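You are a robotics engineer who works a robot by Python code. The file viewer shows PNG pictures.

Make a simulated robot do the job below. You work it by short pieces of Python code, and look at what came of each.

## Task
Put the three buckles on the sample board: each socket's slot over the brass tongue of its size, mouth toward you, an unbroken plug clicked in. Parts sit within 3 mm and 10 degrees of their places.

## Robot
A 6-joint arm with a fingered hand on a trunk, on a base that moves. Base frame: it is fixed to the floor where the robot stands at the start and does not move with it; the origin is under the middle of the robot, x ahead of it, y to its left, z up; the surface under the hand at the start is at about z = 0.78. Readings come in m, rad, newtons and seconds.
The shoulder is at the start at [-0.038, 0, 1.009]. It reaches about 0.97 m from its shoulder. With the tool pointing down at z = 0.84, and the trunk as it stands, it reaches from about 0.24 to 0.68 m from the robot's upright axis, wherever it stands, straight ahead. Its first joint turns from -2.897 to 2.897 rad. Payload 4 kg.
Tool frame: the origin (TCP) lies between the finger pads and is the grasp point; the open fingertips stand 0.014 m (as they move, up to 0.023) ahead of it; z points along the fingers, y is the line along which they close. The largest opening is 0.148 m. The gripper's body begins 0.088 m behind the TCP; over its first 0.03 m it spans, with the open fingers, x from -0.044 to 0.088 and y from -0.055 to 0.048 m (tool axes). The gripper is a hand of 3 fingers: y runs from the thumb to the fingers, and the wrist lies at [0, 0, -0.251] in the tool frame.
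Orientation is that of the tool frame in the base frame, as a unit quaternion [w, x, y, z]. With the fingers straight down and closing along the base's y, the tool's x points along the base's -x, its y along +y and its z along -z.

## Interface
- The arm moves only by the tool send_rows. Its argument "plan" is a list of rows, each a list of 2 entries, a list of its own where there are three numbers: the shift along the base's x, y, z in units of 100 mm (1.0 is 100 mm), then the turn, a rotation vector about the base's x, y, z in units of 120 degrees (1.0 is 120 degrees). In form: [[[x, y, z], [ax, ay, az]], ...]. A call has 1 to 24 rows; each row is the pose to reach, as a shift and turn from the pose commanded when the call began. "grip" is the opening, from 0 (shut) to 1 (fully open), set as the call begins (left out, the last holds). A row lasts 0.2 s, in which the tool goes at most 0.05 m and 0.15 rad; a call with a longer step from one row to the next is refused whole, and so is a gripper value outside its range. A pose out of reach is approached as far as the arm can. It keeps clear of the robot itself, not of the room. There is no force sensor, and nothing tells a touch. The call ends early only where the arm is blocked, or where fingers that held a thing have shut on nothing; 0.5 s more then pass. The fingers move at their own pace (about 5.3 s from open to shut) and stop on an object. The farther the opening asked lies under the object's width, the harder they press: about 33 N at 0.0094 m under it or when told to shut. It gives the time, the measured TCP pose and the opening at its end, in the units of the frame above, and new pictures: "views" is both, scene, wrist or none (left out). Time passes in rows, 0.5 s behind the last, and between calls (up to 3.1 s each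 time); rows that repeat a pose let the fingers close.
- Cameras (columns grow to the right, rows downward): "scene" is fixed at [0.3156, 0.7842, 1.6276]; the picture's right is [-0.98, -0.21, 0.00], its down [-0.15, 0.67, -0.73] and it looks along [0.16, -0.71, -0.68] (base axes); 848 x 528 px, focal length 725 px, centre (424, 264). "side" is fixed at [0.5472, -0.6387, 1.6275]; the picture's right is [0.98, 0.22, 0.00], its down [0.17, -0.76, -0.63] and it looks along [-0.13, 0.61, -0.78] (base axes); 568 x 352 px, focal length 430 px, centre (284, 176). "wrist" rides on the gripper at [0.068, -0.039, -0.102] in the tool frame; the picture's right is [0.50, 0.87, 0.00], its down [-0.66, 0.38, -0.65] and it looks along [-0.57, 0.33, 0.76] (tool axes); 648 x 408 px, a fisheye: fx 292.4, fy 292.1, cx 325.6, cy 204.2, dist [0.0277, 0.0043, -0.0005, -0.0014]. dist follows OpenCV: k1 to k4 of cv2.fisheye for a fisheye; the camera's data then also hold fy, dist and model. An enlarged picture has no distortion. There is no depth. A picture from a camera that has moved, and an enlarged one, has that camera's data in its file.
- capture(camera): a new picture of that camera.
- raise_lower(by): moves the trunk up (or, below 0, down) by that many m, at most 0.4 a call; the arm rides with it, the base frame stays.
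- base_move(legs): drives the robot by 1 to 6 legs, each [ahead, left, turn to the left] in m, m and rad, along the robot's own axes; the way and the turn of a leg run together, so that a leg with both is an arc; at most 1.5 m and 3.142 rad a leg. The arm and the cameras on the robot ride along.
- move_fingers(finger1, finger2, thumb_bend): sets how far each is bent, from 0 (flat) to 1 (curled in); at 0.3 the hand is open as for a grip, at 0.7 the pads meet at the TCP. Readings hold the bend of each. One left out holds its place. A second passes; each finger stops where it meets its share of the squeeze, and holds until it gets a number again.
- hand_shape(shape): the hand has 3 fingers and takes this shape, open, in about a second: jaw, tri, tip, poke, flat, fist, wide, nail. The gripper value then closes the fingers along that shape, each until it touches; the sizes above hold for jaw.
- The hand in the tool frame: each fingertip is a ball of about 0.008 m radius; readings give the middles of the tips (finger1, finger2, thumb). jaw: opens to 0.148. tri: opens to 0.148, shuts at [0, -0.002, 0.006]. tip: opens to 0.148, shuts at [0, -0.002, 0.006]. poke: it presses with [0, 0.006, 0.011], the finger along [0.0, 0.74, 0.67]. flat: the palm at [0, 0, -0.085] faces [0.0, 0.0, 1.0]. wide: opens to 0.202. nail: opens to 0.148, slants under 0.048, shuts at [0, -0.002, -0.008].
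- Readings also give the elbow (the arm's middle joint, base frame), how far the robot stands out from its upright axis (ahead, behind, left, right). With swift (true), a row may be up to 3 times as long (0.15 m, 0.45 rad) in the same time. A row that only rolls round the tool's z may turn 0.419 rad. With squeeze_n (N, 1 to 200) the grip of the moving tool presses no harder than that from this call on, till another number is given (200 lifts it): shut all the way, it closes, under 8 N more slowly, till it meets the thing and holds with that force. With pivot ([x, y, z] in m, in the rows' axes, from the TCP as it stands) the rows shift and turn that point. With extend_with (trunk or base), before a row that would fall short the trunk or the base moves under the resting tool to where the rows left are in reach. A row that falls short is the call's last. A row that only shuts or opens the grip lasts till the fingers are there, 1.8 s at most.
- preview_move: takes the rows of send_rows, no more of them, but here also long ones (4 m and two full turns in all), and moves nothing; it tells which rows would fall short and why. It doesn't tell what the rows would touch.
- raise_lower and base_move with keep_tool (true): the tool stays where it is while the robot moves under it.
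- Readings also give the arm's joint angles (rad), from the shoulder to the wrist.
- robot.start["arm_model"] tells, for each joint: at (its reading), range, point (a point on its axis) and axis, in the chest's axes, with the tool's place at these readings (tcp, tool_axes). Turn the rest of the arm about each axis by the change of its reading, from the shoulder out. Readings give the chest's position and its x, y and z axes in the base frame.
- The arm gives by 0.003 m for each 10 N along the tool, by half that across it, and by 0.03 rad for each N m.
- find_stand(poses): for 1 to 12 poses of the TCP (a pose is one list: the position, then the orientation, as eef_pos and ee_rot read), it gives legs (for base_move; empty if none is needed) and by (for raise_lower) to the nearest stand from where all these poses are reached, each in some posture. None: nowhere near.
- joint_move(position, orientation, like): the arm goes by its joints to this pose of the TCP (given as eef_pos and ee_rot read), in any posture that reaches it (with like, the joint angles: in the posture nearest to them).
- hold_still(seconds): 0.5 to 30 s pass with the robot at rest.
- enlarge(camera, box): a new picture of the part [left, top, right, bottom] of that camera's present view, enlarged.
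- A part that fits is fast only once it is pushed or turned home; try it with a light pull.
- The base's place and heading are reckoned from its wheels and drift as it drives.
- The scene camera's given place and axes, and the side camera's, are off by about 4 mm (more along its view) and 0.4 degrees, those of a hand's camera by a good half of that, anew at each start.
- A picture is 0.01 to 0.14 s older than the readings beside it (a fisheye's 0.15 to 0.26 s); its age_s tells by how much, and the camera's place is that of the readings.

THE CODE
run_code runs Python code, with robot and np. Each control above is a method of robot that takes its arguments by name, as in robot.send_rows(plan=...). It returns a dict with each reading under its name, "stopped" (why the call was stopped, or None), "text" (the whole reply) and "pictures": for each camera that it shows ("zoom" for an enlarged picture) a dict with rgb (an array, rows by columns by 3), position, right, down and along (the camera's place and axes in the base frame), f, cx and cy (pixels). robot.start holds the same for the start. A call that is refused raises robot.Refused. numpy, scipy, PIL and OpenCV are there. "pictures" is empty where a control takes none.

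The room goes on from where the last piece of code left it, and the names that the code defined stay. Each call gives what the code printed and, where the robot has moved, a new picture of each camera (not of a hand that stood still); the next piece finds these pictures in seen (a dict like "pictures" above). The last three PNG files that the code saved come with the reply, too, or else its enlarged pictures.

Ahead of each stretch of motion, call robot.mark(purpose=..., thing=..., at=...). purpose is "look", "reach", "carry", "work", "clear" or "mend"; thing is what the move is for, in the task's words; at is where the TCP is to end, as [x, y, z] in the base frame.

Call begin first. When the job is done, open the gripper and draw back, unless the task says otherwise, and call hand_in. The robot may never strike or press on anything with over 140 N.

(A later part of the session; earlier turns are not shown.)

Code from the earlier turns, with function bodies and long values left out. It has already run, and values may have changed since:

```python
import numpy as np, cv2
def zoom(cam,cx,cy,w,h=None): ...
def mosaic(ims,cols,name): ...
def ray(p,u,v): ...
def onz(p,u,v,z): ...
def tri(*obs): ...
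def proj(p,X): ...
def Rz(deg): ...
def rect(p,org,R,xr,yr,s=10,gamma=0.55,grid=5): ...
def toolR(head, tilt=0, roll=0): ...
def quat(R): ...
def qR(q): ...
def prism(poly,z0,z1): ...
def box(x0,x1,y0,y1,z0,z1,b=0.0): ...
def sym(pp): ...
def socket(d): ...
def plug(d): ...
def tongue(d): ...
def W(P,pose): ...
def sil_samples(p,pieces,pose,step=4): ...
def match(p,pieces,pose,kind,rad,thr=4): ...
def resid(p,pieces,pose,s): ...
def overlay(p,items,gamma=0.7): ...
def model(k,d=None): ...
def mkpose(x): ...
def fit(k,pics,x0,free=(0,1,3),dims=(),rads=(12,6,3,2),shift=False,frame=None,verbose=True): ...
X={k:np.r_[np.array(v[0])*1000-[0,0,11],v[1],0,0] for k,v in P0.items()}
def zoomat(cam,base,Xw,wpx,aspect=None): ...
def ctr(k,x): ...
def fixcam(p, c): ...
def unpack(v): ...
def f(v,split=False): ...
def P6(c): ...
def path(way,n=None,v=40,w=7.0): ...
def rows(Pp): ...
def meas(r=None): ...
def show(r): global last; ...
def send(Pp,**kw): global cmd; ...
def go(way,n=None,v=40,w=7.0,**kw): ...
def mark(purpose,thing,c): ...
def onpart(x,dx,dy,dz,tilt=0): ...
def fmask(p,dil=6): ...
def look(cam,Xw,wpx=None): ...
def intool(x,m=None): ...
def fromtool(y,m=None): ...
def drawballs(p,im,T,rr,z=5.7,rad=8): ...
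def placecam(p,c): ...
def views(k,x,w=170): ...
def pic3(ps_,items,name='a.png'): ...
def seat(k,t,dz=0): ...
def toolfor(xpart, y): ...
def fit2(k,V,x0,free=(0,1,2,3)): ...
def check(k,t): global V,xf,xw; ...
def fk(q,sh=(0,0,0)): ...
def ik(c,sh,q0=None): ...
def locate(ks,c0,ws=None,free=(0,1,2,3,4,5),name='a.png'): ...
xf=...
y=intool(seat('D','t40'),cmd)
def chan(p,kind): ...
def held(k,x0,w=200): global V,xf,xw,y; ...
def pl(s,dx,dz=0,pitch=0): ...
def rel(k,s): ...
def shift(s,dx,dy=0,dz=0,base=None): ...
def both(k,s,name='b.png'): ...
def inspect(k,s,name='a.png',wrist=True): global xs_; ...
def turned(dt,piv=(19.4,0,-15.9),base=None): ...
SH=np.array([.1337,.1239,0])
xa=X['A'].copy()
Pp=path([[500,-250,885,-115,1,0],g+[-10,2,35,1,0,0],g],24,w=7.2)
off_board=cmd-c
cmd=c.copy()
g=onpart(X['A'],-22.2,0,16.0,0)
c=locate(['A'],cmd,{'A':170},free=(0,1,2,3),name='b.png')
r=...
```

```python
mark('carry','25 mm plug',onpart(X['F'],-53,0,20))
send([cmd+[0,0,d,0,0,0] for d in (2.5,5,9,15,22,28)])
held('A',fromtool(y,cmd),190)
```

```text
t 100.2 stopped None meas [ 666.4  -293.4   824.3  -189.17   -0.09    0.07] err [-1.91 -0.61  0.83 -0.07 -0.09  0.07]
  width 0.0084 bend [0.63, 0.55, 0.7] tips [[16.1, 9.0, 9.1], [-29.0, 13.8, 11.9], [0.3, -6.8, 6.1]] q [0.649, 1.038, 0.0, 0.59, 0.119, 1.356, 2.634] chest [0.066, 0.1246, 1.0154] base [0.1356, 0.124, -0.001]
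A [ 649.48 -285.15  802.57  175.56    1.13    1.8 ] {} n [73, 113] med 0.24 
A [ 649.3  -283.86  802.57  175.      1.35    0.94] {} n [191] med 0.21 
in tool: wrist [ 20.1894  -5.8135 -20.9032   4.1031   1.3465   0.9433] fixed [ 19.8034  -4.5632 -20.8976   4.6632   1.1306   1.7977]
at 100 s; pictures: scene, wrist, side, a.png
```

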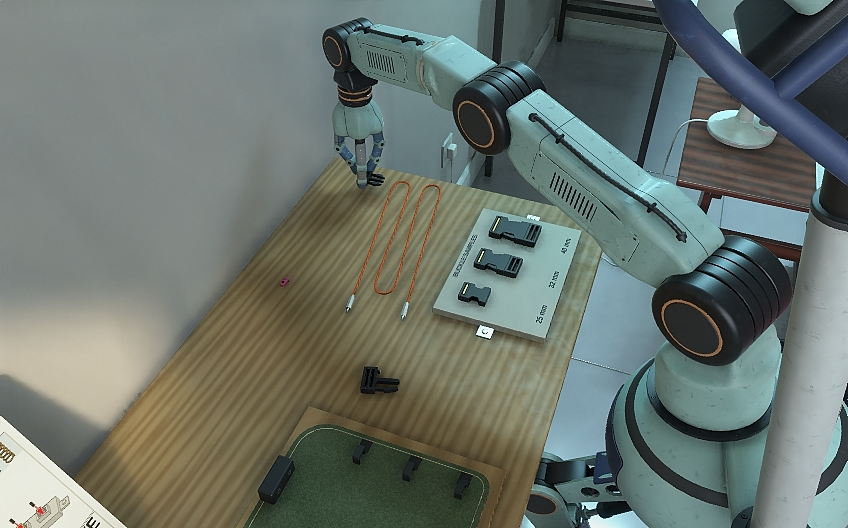

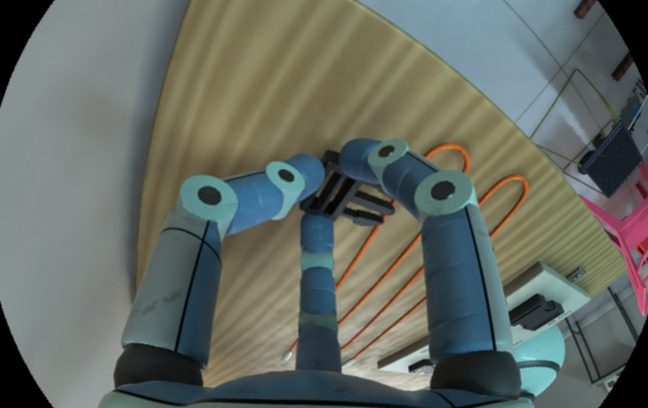

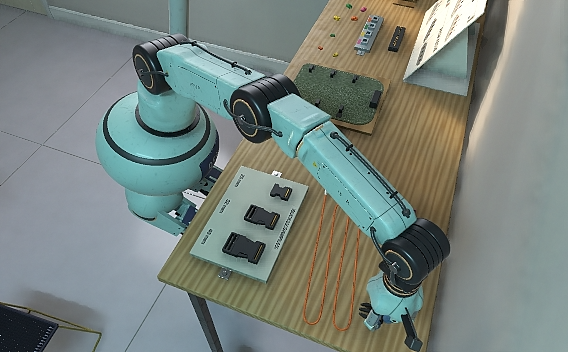

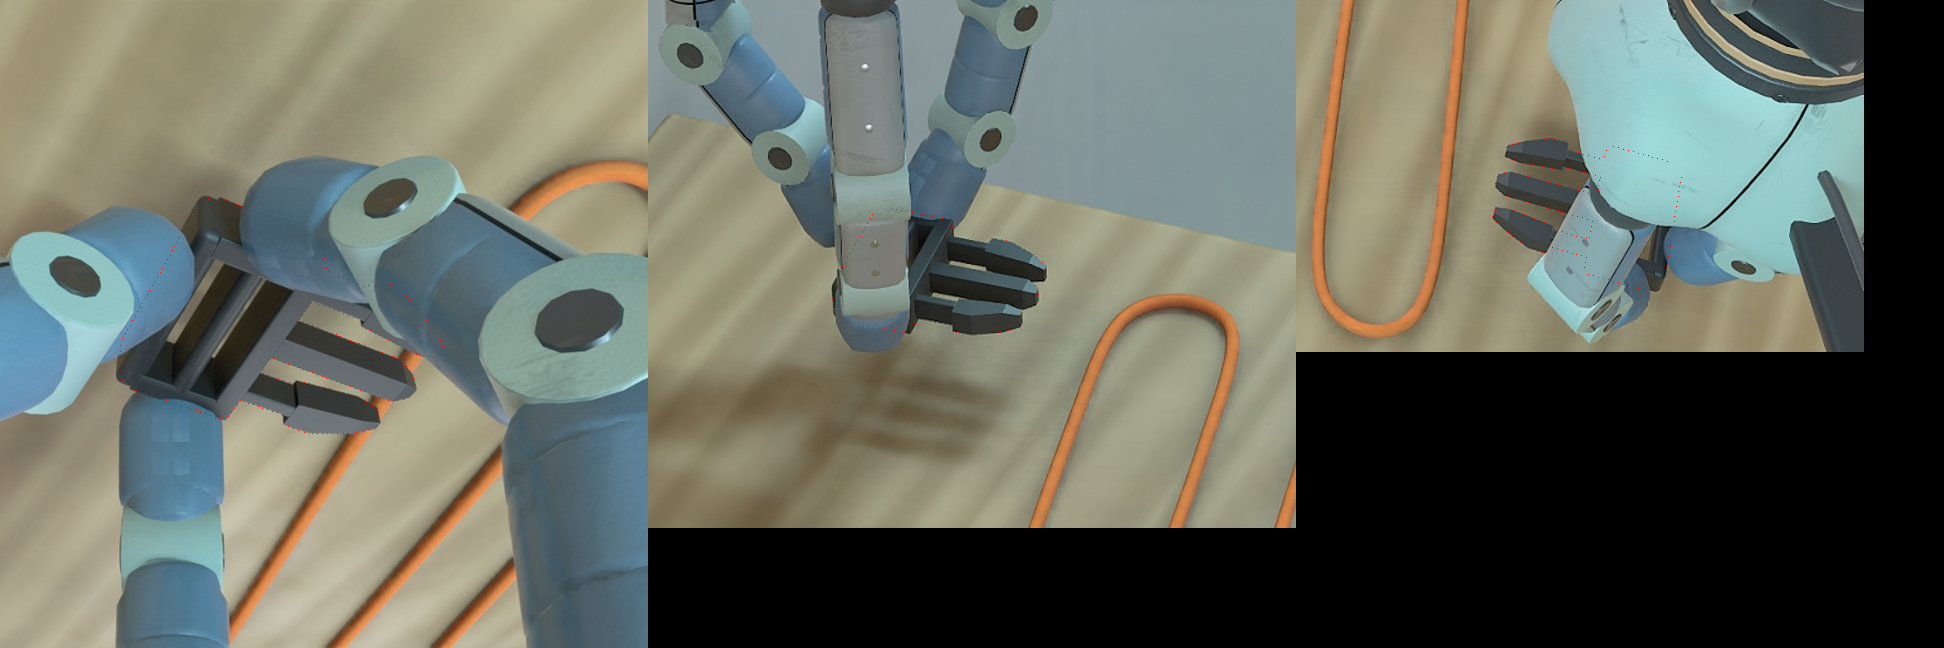

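```python
cmd=cmd+off_board*[1,1,1,0,0,0]
g=toolfor(pl('F',-33,5),y);print(g,ik(g,SH),ik(toolfor(pl('F',-31,0),y),SH))
way=[cmd+[-10,5,45,5,0,0],[500,-160,885,-95,0,0],g+[15,-10,45,-2,0,0],g]
Pp=path(way,24,w=7.25);print(np.abs(np.diff(np.r_[cmd[3],Pp[:,3]])).max(),robot.preview_move(plan=rows(Pp))['text'])
print(robot.preview_move(plan=rows(np.vstack([Pp[1::2],toolfor(pl('F',-31,0),y),toolfor(pl('F',6,0),y)])))['text'])
```

```text
[332.9217 -12.3821 818.6119 -12.3754   1.4105  -0.8446] (array([ 0.5473, -0.0081,  0.    ,  2.5819,  0.2539,  0.3844, -0.556 ]), np.float64(5.6121416669051344e-08)) (array([ 0.5423,  0.0116, -0.    ,  2.5796,  0.263 ,  0.3668, -0.5613]), np.float64(1.3464744176011891e-08))
8.370168231991471 would fall short: row 24 (row 24: joint 3 at its end (1 is at the shoulder); short by 0.006 m and 0.0 rad; the last pose is in reach with the trunk moved by -0.05 m; with extend_with the robot looks for a place from which the rows are in reach)
fingertips at the last pose, as now bent (base frame): [[0.344, 0.0, 0.811], [0.34, -0.045, 0.808], [0.325, -0.012, 0.813]]
would fall short: row 12, 13 (row 12: joint 3 at its end (1 is at the shoulder); short by 0.006 m and 0.017 rad; another posture of the arm reaches the last pose; with extend_with the robot looks for a place from which the rows are in reach)
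fingertips at the last pose, as now bent (base frame): [[0.383, -0.005, 0.806], [0.378, -0.051, 0.803], [0.364, -0.018, 0.808]]
at 100 s; pictures: scene, wrist, side
```

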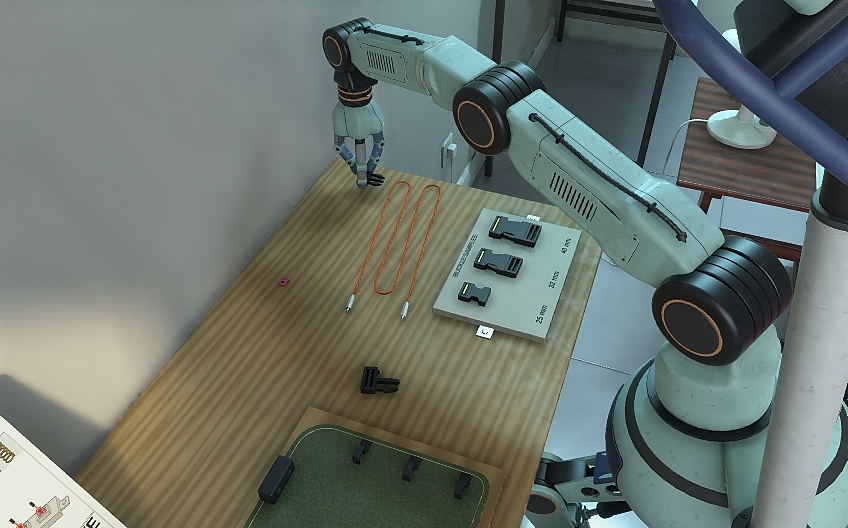

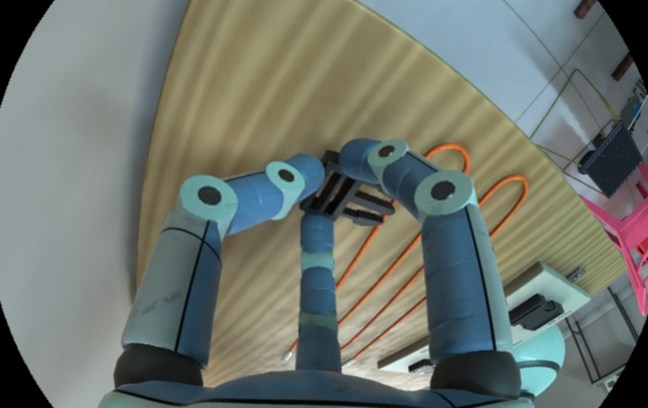

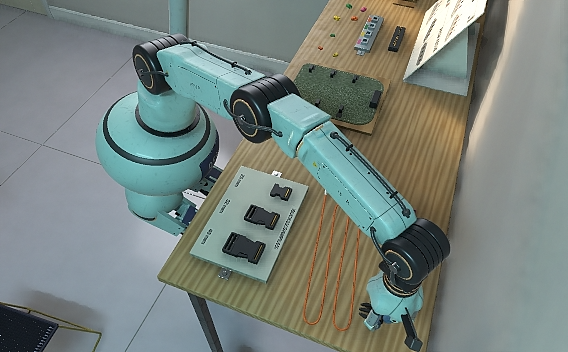

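```python
mark('carry','25 mm plug',g)
m0=meas()
r=robot.base_move(legs=[[-0.06,0,0]]);show(r)
d=meas()-m0;print(d);cmd=cmd+d*[1,1,0,1,0,0]
held('A',fromtool(y,cmd),190)
```

```text
t 101.4 stopped None meas [ 606.2  -294.    824.2  -189.17   -0.09    0.07] err [-61.9   -0.92   0.73  -0.07  -0.09   0.07]
  width 0.0084 bend [0.63, 0.55, 0.7] tips [[16.1, 9.0, 9.1], [-29.0, 13.8, 11.9], [0.3, -6.8, 6.1]] q [0.649, 1.04, 0.0, 0.59, 0.119, 1.356, 2.634] chest [0.0058, 0.1257, 1.0144] base [0.0705, 0.1245, -0.003]
[-60.2  -0.6  -0.1   0.    0.    0. ]
A [ 589.82 -285.1   803.22  175.35    1.18    1.72] {} n [74, 72] med 0.23 
A [ 588.87 -284.8   802.65  174.77    1.6     1.08] {} n [187] med 0.21 
in tool: wrist [ 20.1928  -5.7548 -20.8282   3.8789   1.6014   1.0777] fixed [ 19.2075  -5.6137 -20.2575   4.4589   1.177    1.7176]
at 101 s; pictures: scene, wrist, side, a.png
```

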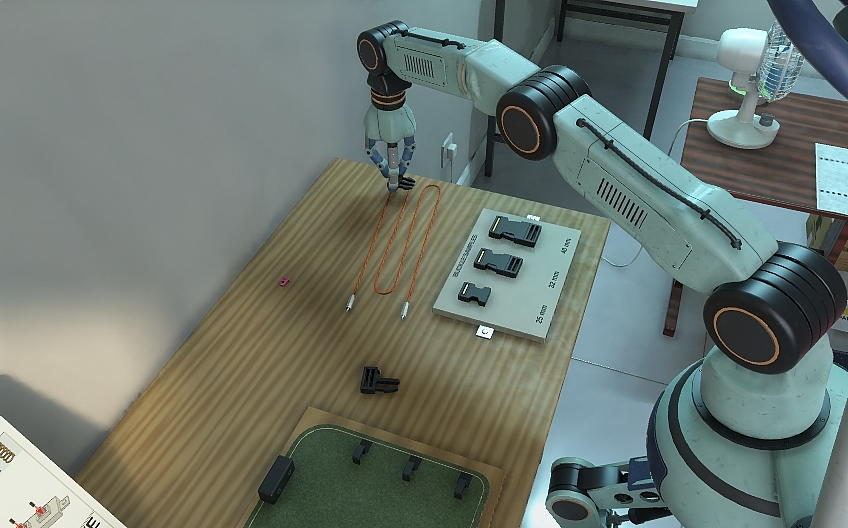

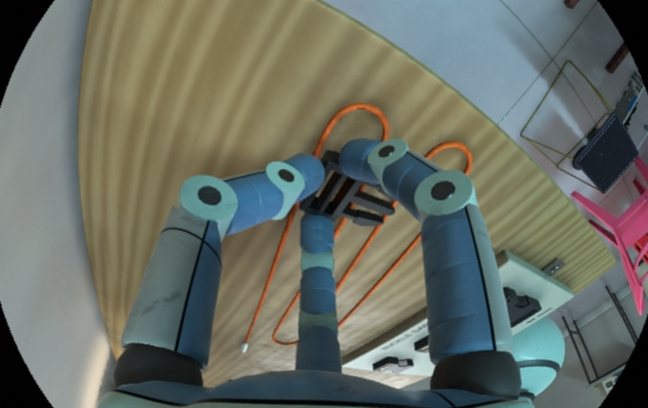

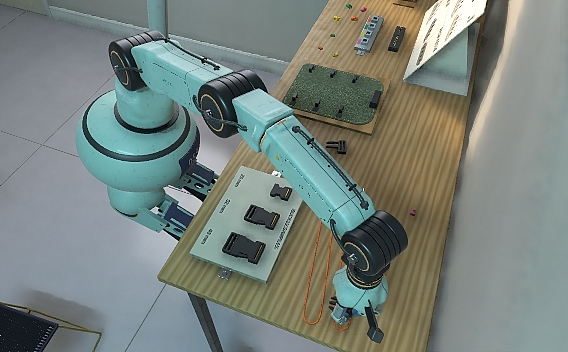

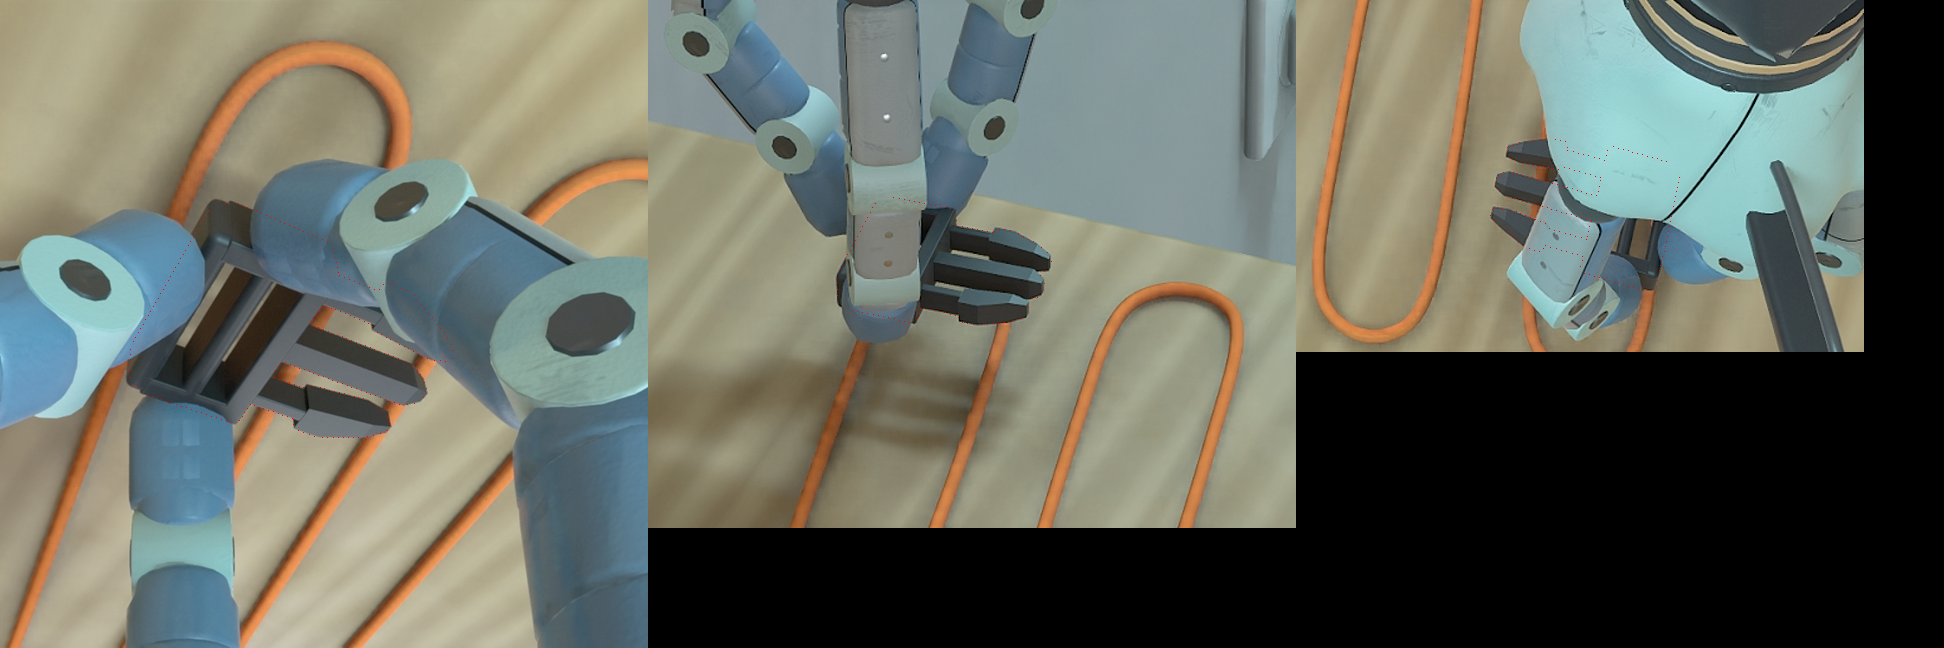

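```python
g=toolfor(pl('F',-35,5),y)
way=[cmd+[-10,8,45,8,0,0],[470,-160,885,-95,0,0],g+[5,-8,50,-3,0,0],g]
Pp=path(way,24,w=7.25);t=robot.preview_move(plan=rows(Pp))['text'];print(np.abs(np.diff(np.r_[cmd[3],Pp[:,3]])).max(),t);print(np.round(Pp[-6:],1))
if t.startswith('every'):
    mark('carry','25 mm plug',g)
    send(Pp)
    MODE='board'
    held('A',fromtool(y,cmd),190)
    X['F']=fit2('F',[look('scene',ctr('F',X['F'])),look('side',ctr('F',X['F']))],X['F'],(0,1,2,3,4,5));rel('A','F')
```

```text
8.354520081244658 every row is in reach
fingertips at the last pose, as now bent (base frame): [[0.343, 0.002, 0.81], [0.338, -0.043, 0.808], [0.324, -0.01, 0.813]]
[[379.7 -65.8 872.1 -41.2   1.1  -0.6]
 [365.6 -50.9 866.8 -32.9   1.3  -0.7]
 [351.6 -35.9 858.2 -24.5   1.5  -0.8]
 [339.4 -22.6 844.8 -17.3   1.6  -0.9]
 [332.3 -14.2 827.3 -13.    1.7  -1. ]
 [330.8 -12.2 818.4 -12.2   1.7  -1. ]]
t 106.6 stopped None meas [329.7  -11.8  817.4  -12.17   1.48  -0.9 ] err [-1.11  0.36 -1.03 -0.02 -0.19  0.07]
  width 0.0084 bend [0.63, 0.55, 0.7] tips [[16.1, 9.0, 9.1], [-29.0, 13.8, 11.9], [0.3, -6.8, 6.1]] q [0.449, 0.077, 0.0, 2.431, 0.175, 0.435, -0.386] chest [0.0058, 0.1257, 1.0144] base [0.0702, 0.1245, -0.003]
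A [349.   -21.93 797.99  -7.98  -0.29   0.84] {} n [47, 92] med 0.24 
A [349.58 -22.6  798.25  -7.59  -0.8   -0.1 ] {} n [158] med 0.2 
in tool: wrist [ 19.9477  -5.899  -20.8751   4.5635   0.7846   0.9992] fixed [ 19.235   -5.367  -21.1028   4.1487   1.3098   1.9299]
F [384.49 -27.65 793.33  -8.3    0.06  -0.34] {} n [142, 99] med 0.24 
shoulder [-35.95   0.53   4.69] tip [-7.96  0.69  4.83] yaw,pitch,roll [ 0.32 -0.29  0.84]
at 107 s; pictures: scene, wrist, side, a.png
```

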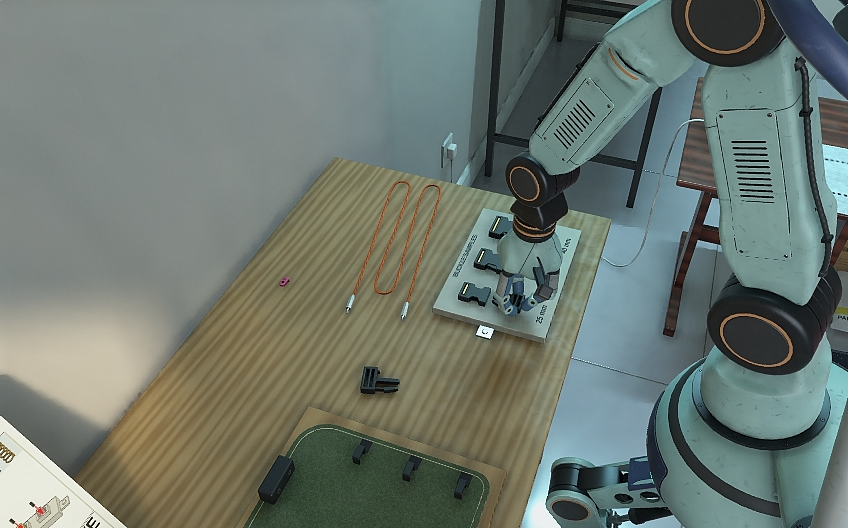

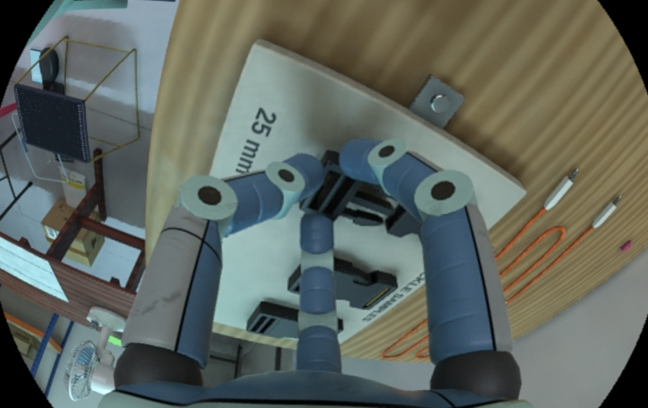

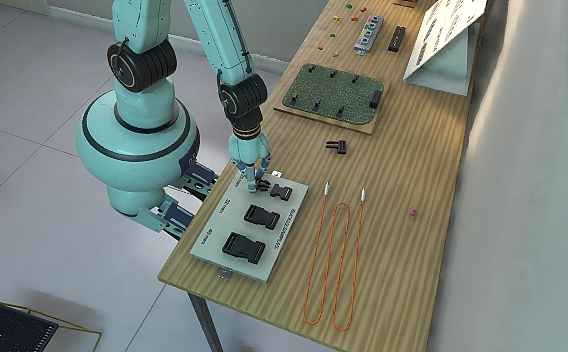

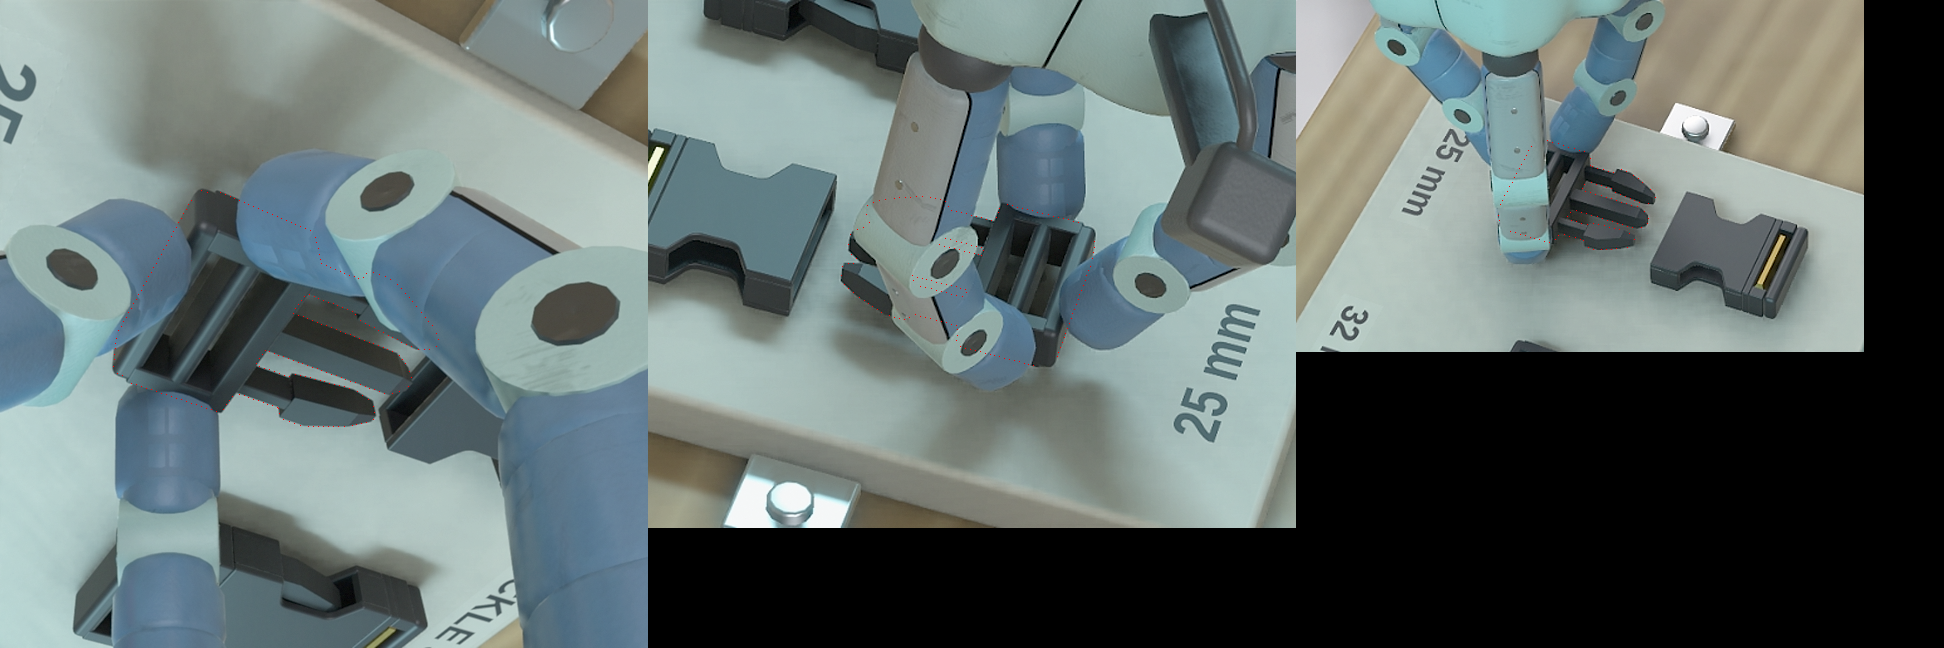

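```python
mark('work','25 mm plug',shift('F',36,-0.3,-4.6))
b_=turned(-0.6,piv=(20,-6,-21))
send([shift('F',1,-0.1,-1.5),shift('F',2.5,-0.3,-3.4,b_),shift('F',4.3,-0.3,-4.4,b_),shift('F',6,-0.3,-4.6,b_)])
held('A',fromtool(y,cmd),190);rel('A','F')
tip=Rz(X['F'][3]).T@(W(np.array([[28,0,0]]),mkpose(xf))[0]*1000-np.r_[X['F'][:2],793.3])
if abs(tip[1])<1.5 and tip[2]<1.5:
    dz=-max(0,tip[2]-0.3)
    send([shift('F',1,-tip[1]*.6,dz)]+[shift('F',d,-tip[1]*.8,dz) for d in (3,6,8.5,10.5)])
    held('A',fromtool(y,cmd),190);rel('A','F');inspect('A','F',name='b.png')
```

```text
t 107.9 stopped None meas [335.9  -12.1  815.9  -12.33   0.82  -0.81] err [-1.01  1.27  1.85 -0.18 -0.25  0.16]
  width 0.0084 bend [0.63, 0.55, 0.7] tips [[16.1, 9.0, 9.1], [-29.0, 13.8, 11.9], [0.3, -6.8, 6.1]] q [0.443, 0.105, 0.0, 2.403, 0.171, 0.447, -0.375] chest [0.0058, 0.1257, 1.0144] base [0.0702, 0.1245, -0.003]
A [354.98 -23.12 793.8   -8.16   0.24   1.2 ] {} n [48, 82] med 0.24 
A [355.44 -23.78 793.71  -8.01  -0.4   -0.51] {} n [89] med 0.4 
in tool: wrist [ 19.9176  -5.9239 -20.8177   4.1512   0.597    0.528 ] fixed [ 19.3308  -5.3767 -20.7019   3.9687   1.2386   2.2363]
shoulder [-29.86   0.23   0.5 ] tip [-1.87  0.29  0.39] yaw,pitch,roll [0.13 0.24 1.2 ]
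t 109.3 stopped None meas [347.1  -14.2  814.6  -12.17   0.82  -0.81] err [-0.17  0.92  0.64 -0.02 -0.25  0.16]
  width 0.0084 bend [0.63, 0.55, 0.7] tips [[16.1, 9.0, 9.1], [-29.0, 13.8, 11.9], [0.3, -6.8, 6.1]] q [0.433, 0.119, 0.0, 2.372, 0.161, 0.463, -0.356] chest [0.0058, 0.1257, 1.0144] base [0.0702, 0.1245, -0.003]
A [365.35 -24.17 794.1   -7.67   1.01   1.4 ] {} n [32, 54] med 0.21 
A [358.02 -15.3  806.27   1.08   4.88   0.52] {} n [33] med 0.7 
in tool: wrist [10.4085  2.2184 -7.8449 13.2239  5.7049  1.704 ] fixed [ 19.2042  -4.6961 -20.3044   4.4622   2.0018   2.4429]
shoulder [-19.45   0.69   0.8 ] tip [8.54 1.01 0.31] yaw,pitch,roll [0.63 1.01 1.4 ]
F [384.43 -27.15 793.82  -8.95   0.51  -0.13] {} n [108, 109] med 0.25
at 109 s; pictures: scene, wrist, side, a.png, b.png
```

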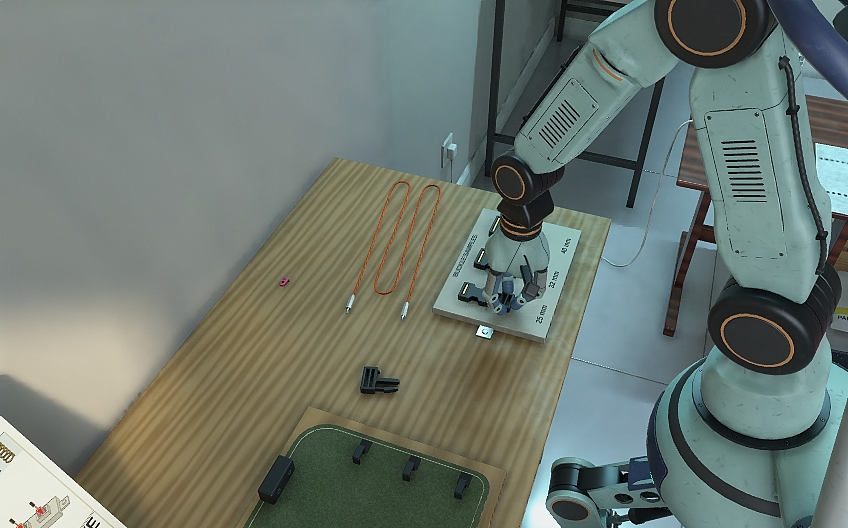

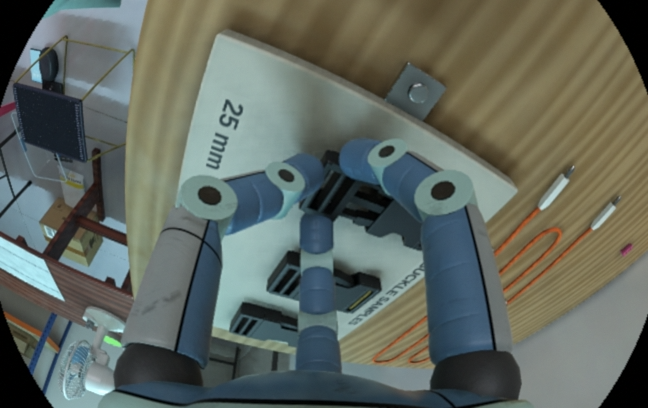

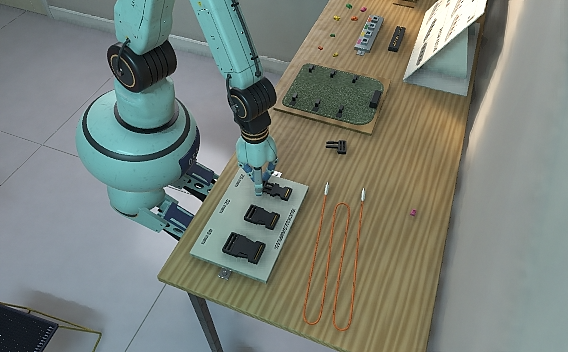

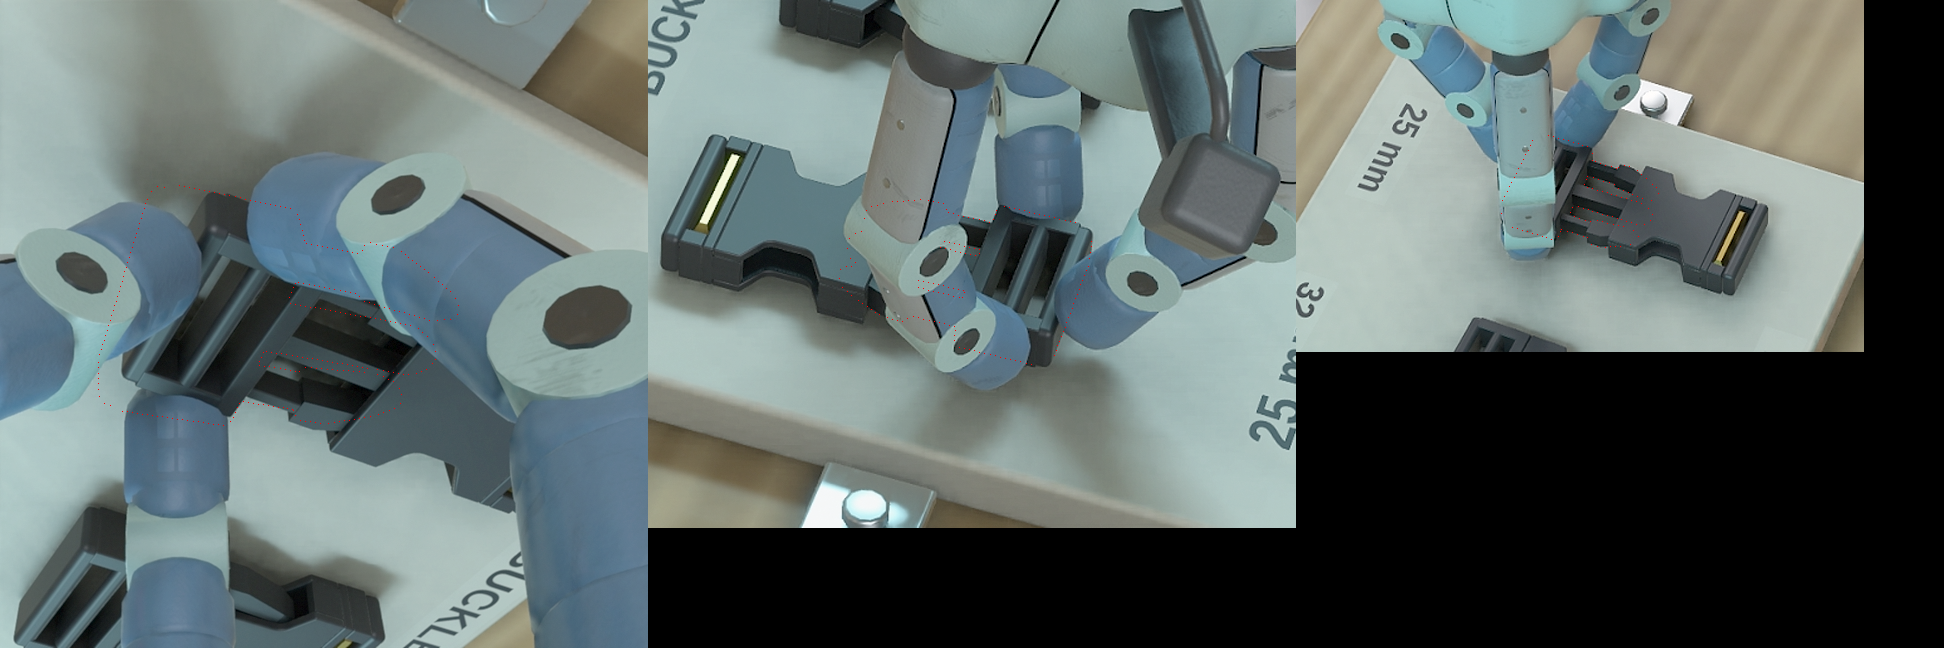

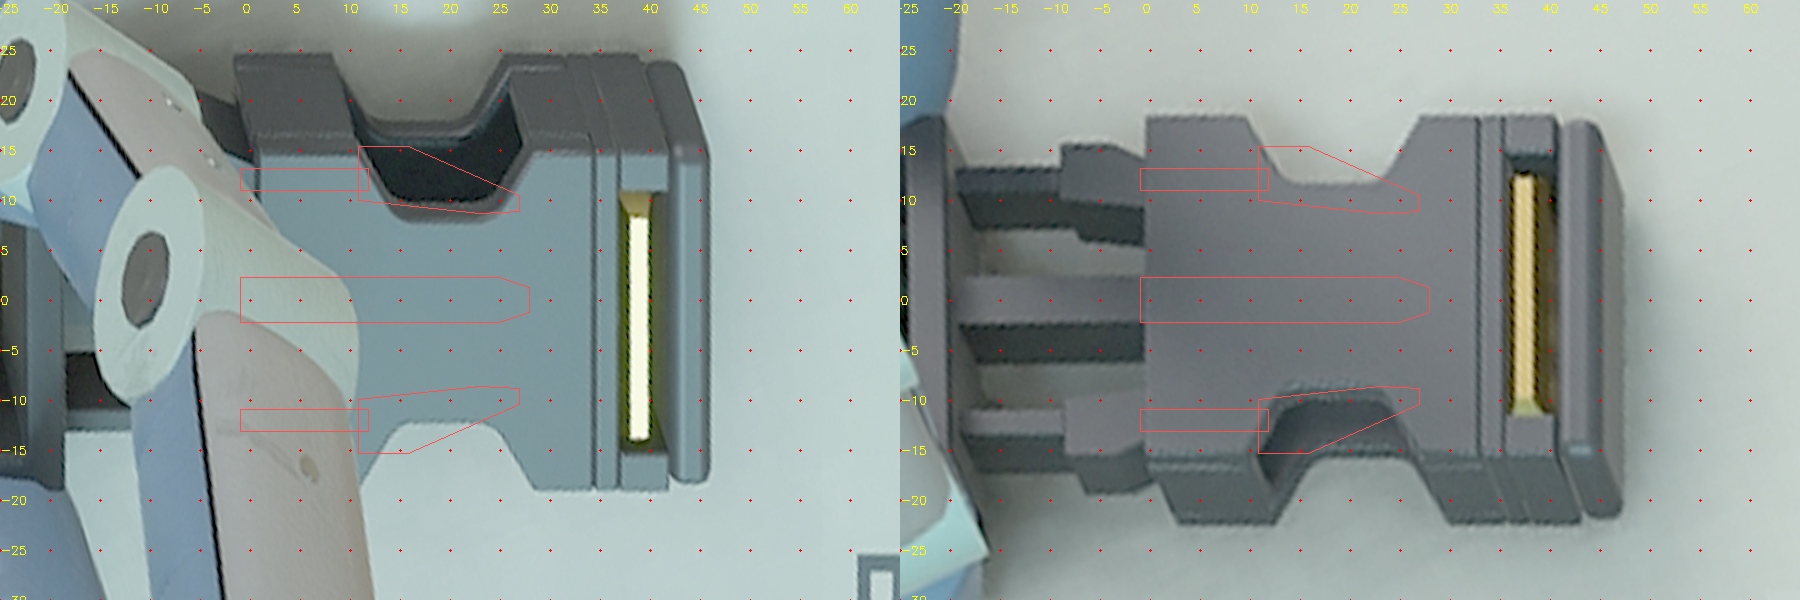

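```python
mark('work','25 mm plug',shift('F',25.2))
send([shift('F',d,-min(0.6,d*.1),-0.3) for d in (2,5,8,11,14,17,19.5,21.7,23.6,25.2)])
inspect('A','F');both('A','F')
```

```text
t 111.6 stopped None meas [369.   -18.4  814.   -12.34   0.64  -0.66] err [-3.12  0.95  0.34 -0.19 -0.43  0.3 ]
  width 0.0087 bend [0.64, 0.56, 0.7] tips [[15.3, 6.2, 7.7], [-28.7, 11.2, 11.1], [-0.1, -10.9, 7.5]] q [0.415, 0.162, 0.0, 2.299, 0.141, 0.496, -0.318] chest [0.0043, 0.1248, 1.015] base [0.0701, 0.1245, -0.003]
F [384.58 -27.94 793.35  -8.84  -0.15  -0.26] {} n [85, 97] med 0.26
at 112 s; pictures: scene, wrist, side, a.png, b.png
```

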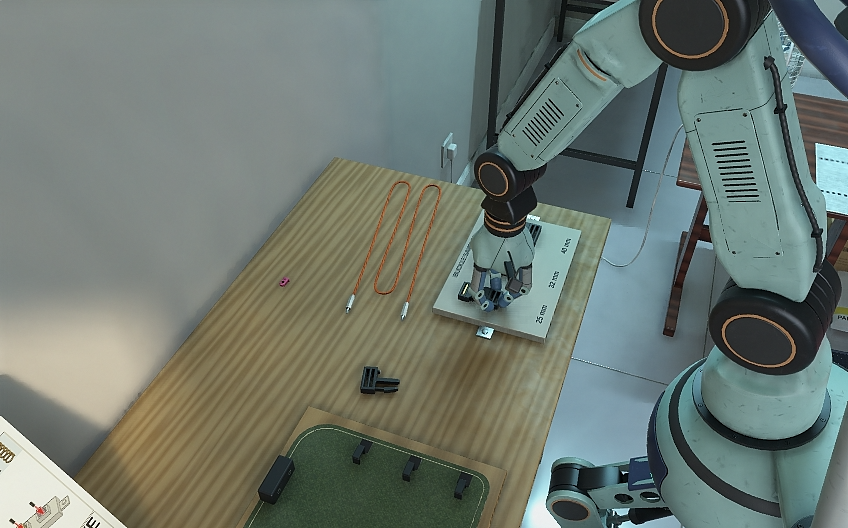

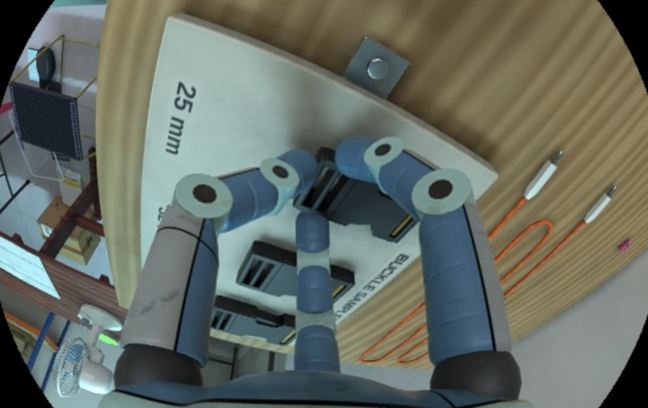

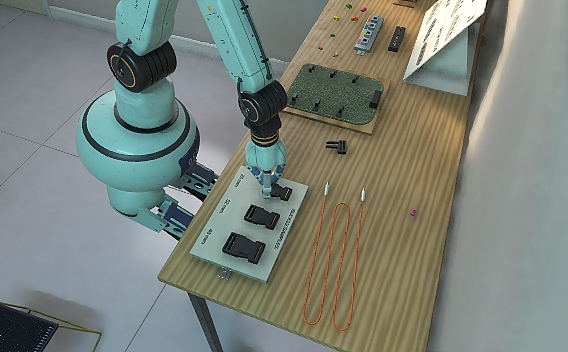

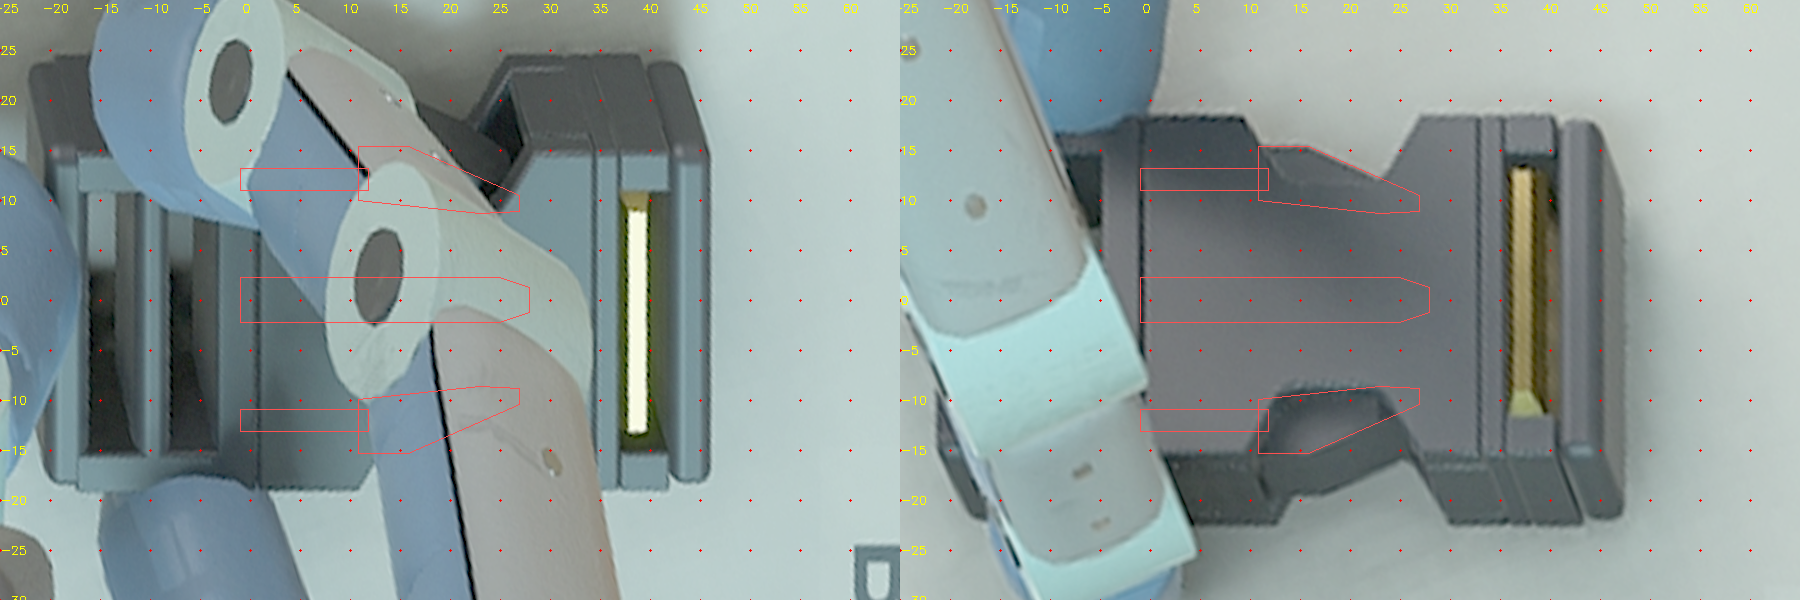

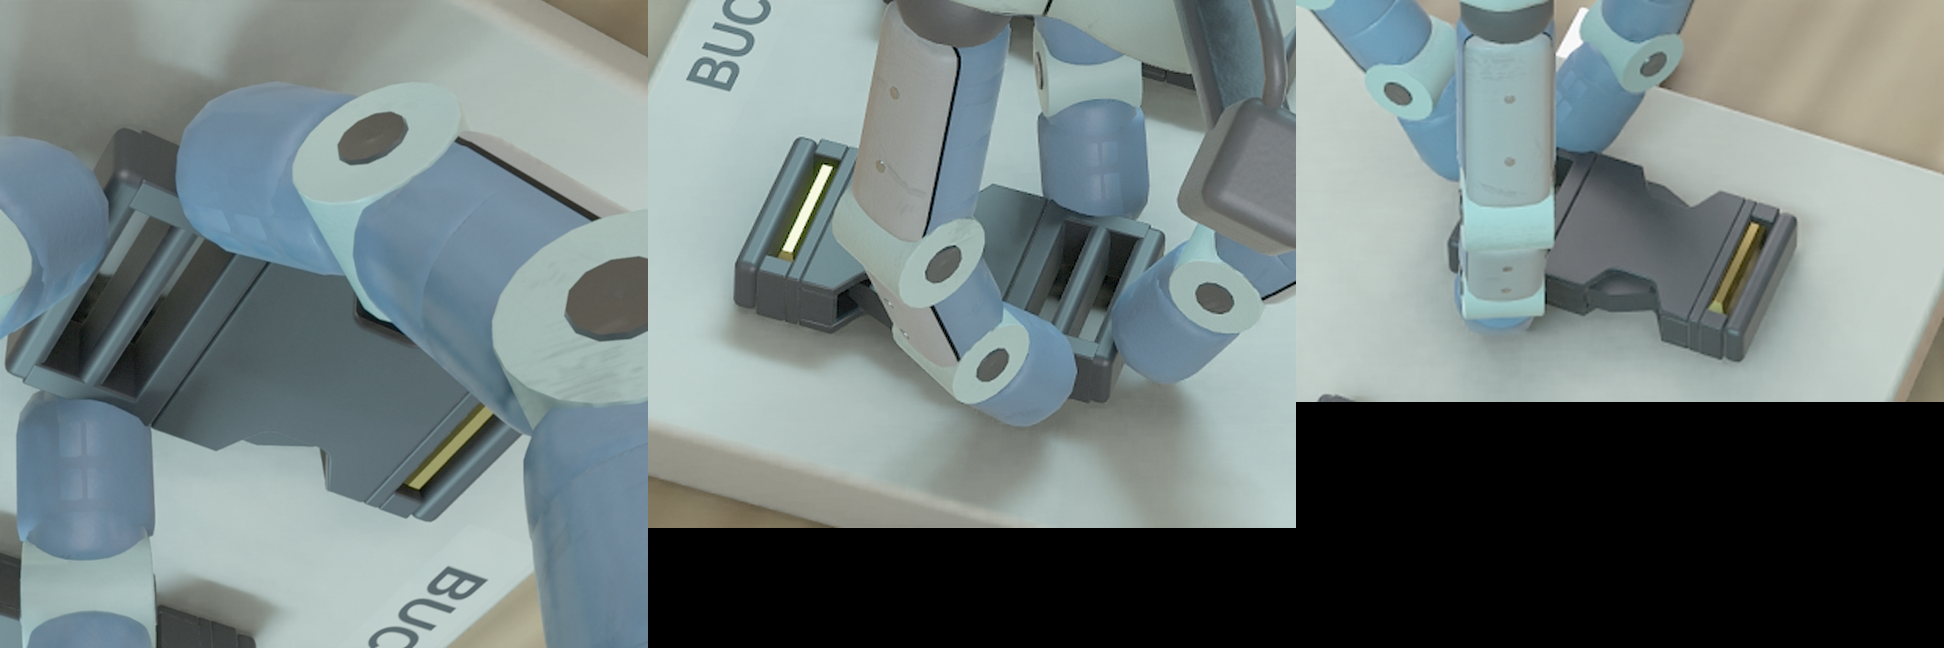

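```python
mark('work','25 mm plug',shift('F',-10.8))
send([shift('F',-3),shift('F',-6.5),shift('F',-9.3),shift('F',-10.8)])
inspect('A','F')
```

```text
t 112.8 stopped None meas [362.4  -17.5  815.4  -12.17   1.23  -0.85] err [ 0.97  0.29  1.74 -0.02  0.16  0.12]
  width 0.0108 bend [0.63, 0.55, 0.7] tips [[15.3, 10.9, 8.3], [-29.0, 15.0, 12.2], [0.5, -8.5, 7.3]] q [0.421, 0.143, 0.0, 2.328, 0.152, 0.473, -0.335] chest [0.0057, 0.1253, 1.0149] base [0.0702, 0.1245, -0.003]
F [383.16 -27.14 793.78  -8.86  -0.12   0.8 ] {} n [91, 100] med 0.27
at 113 s; pictures: scene, wrist, side, a.png
```

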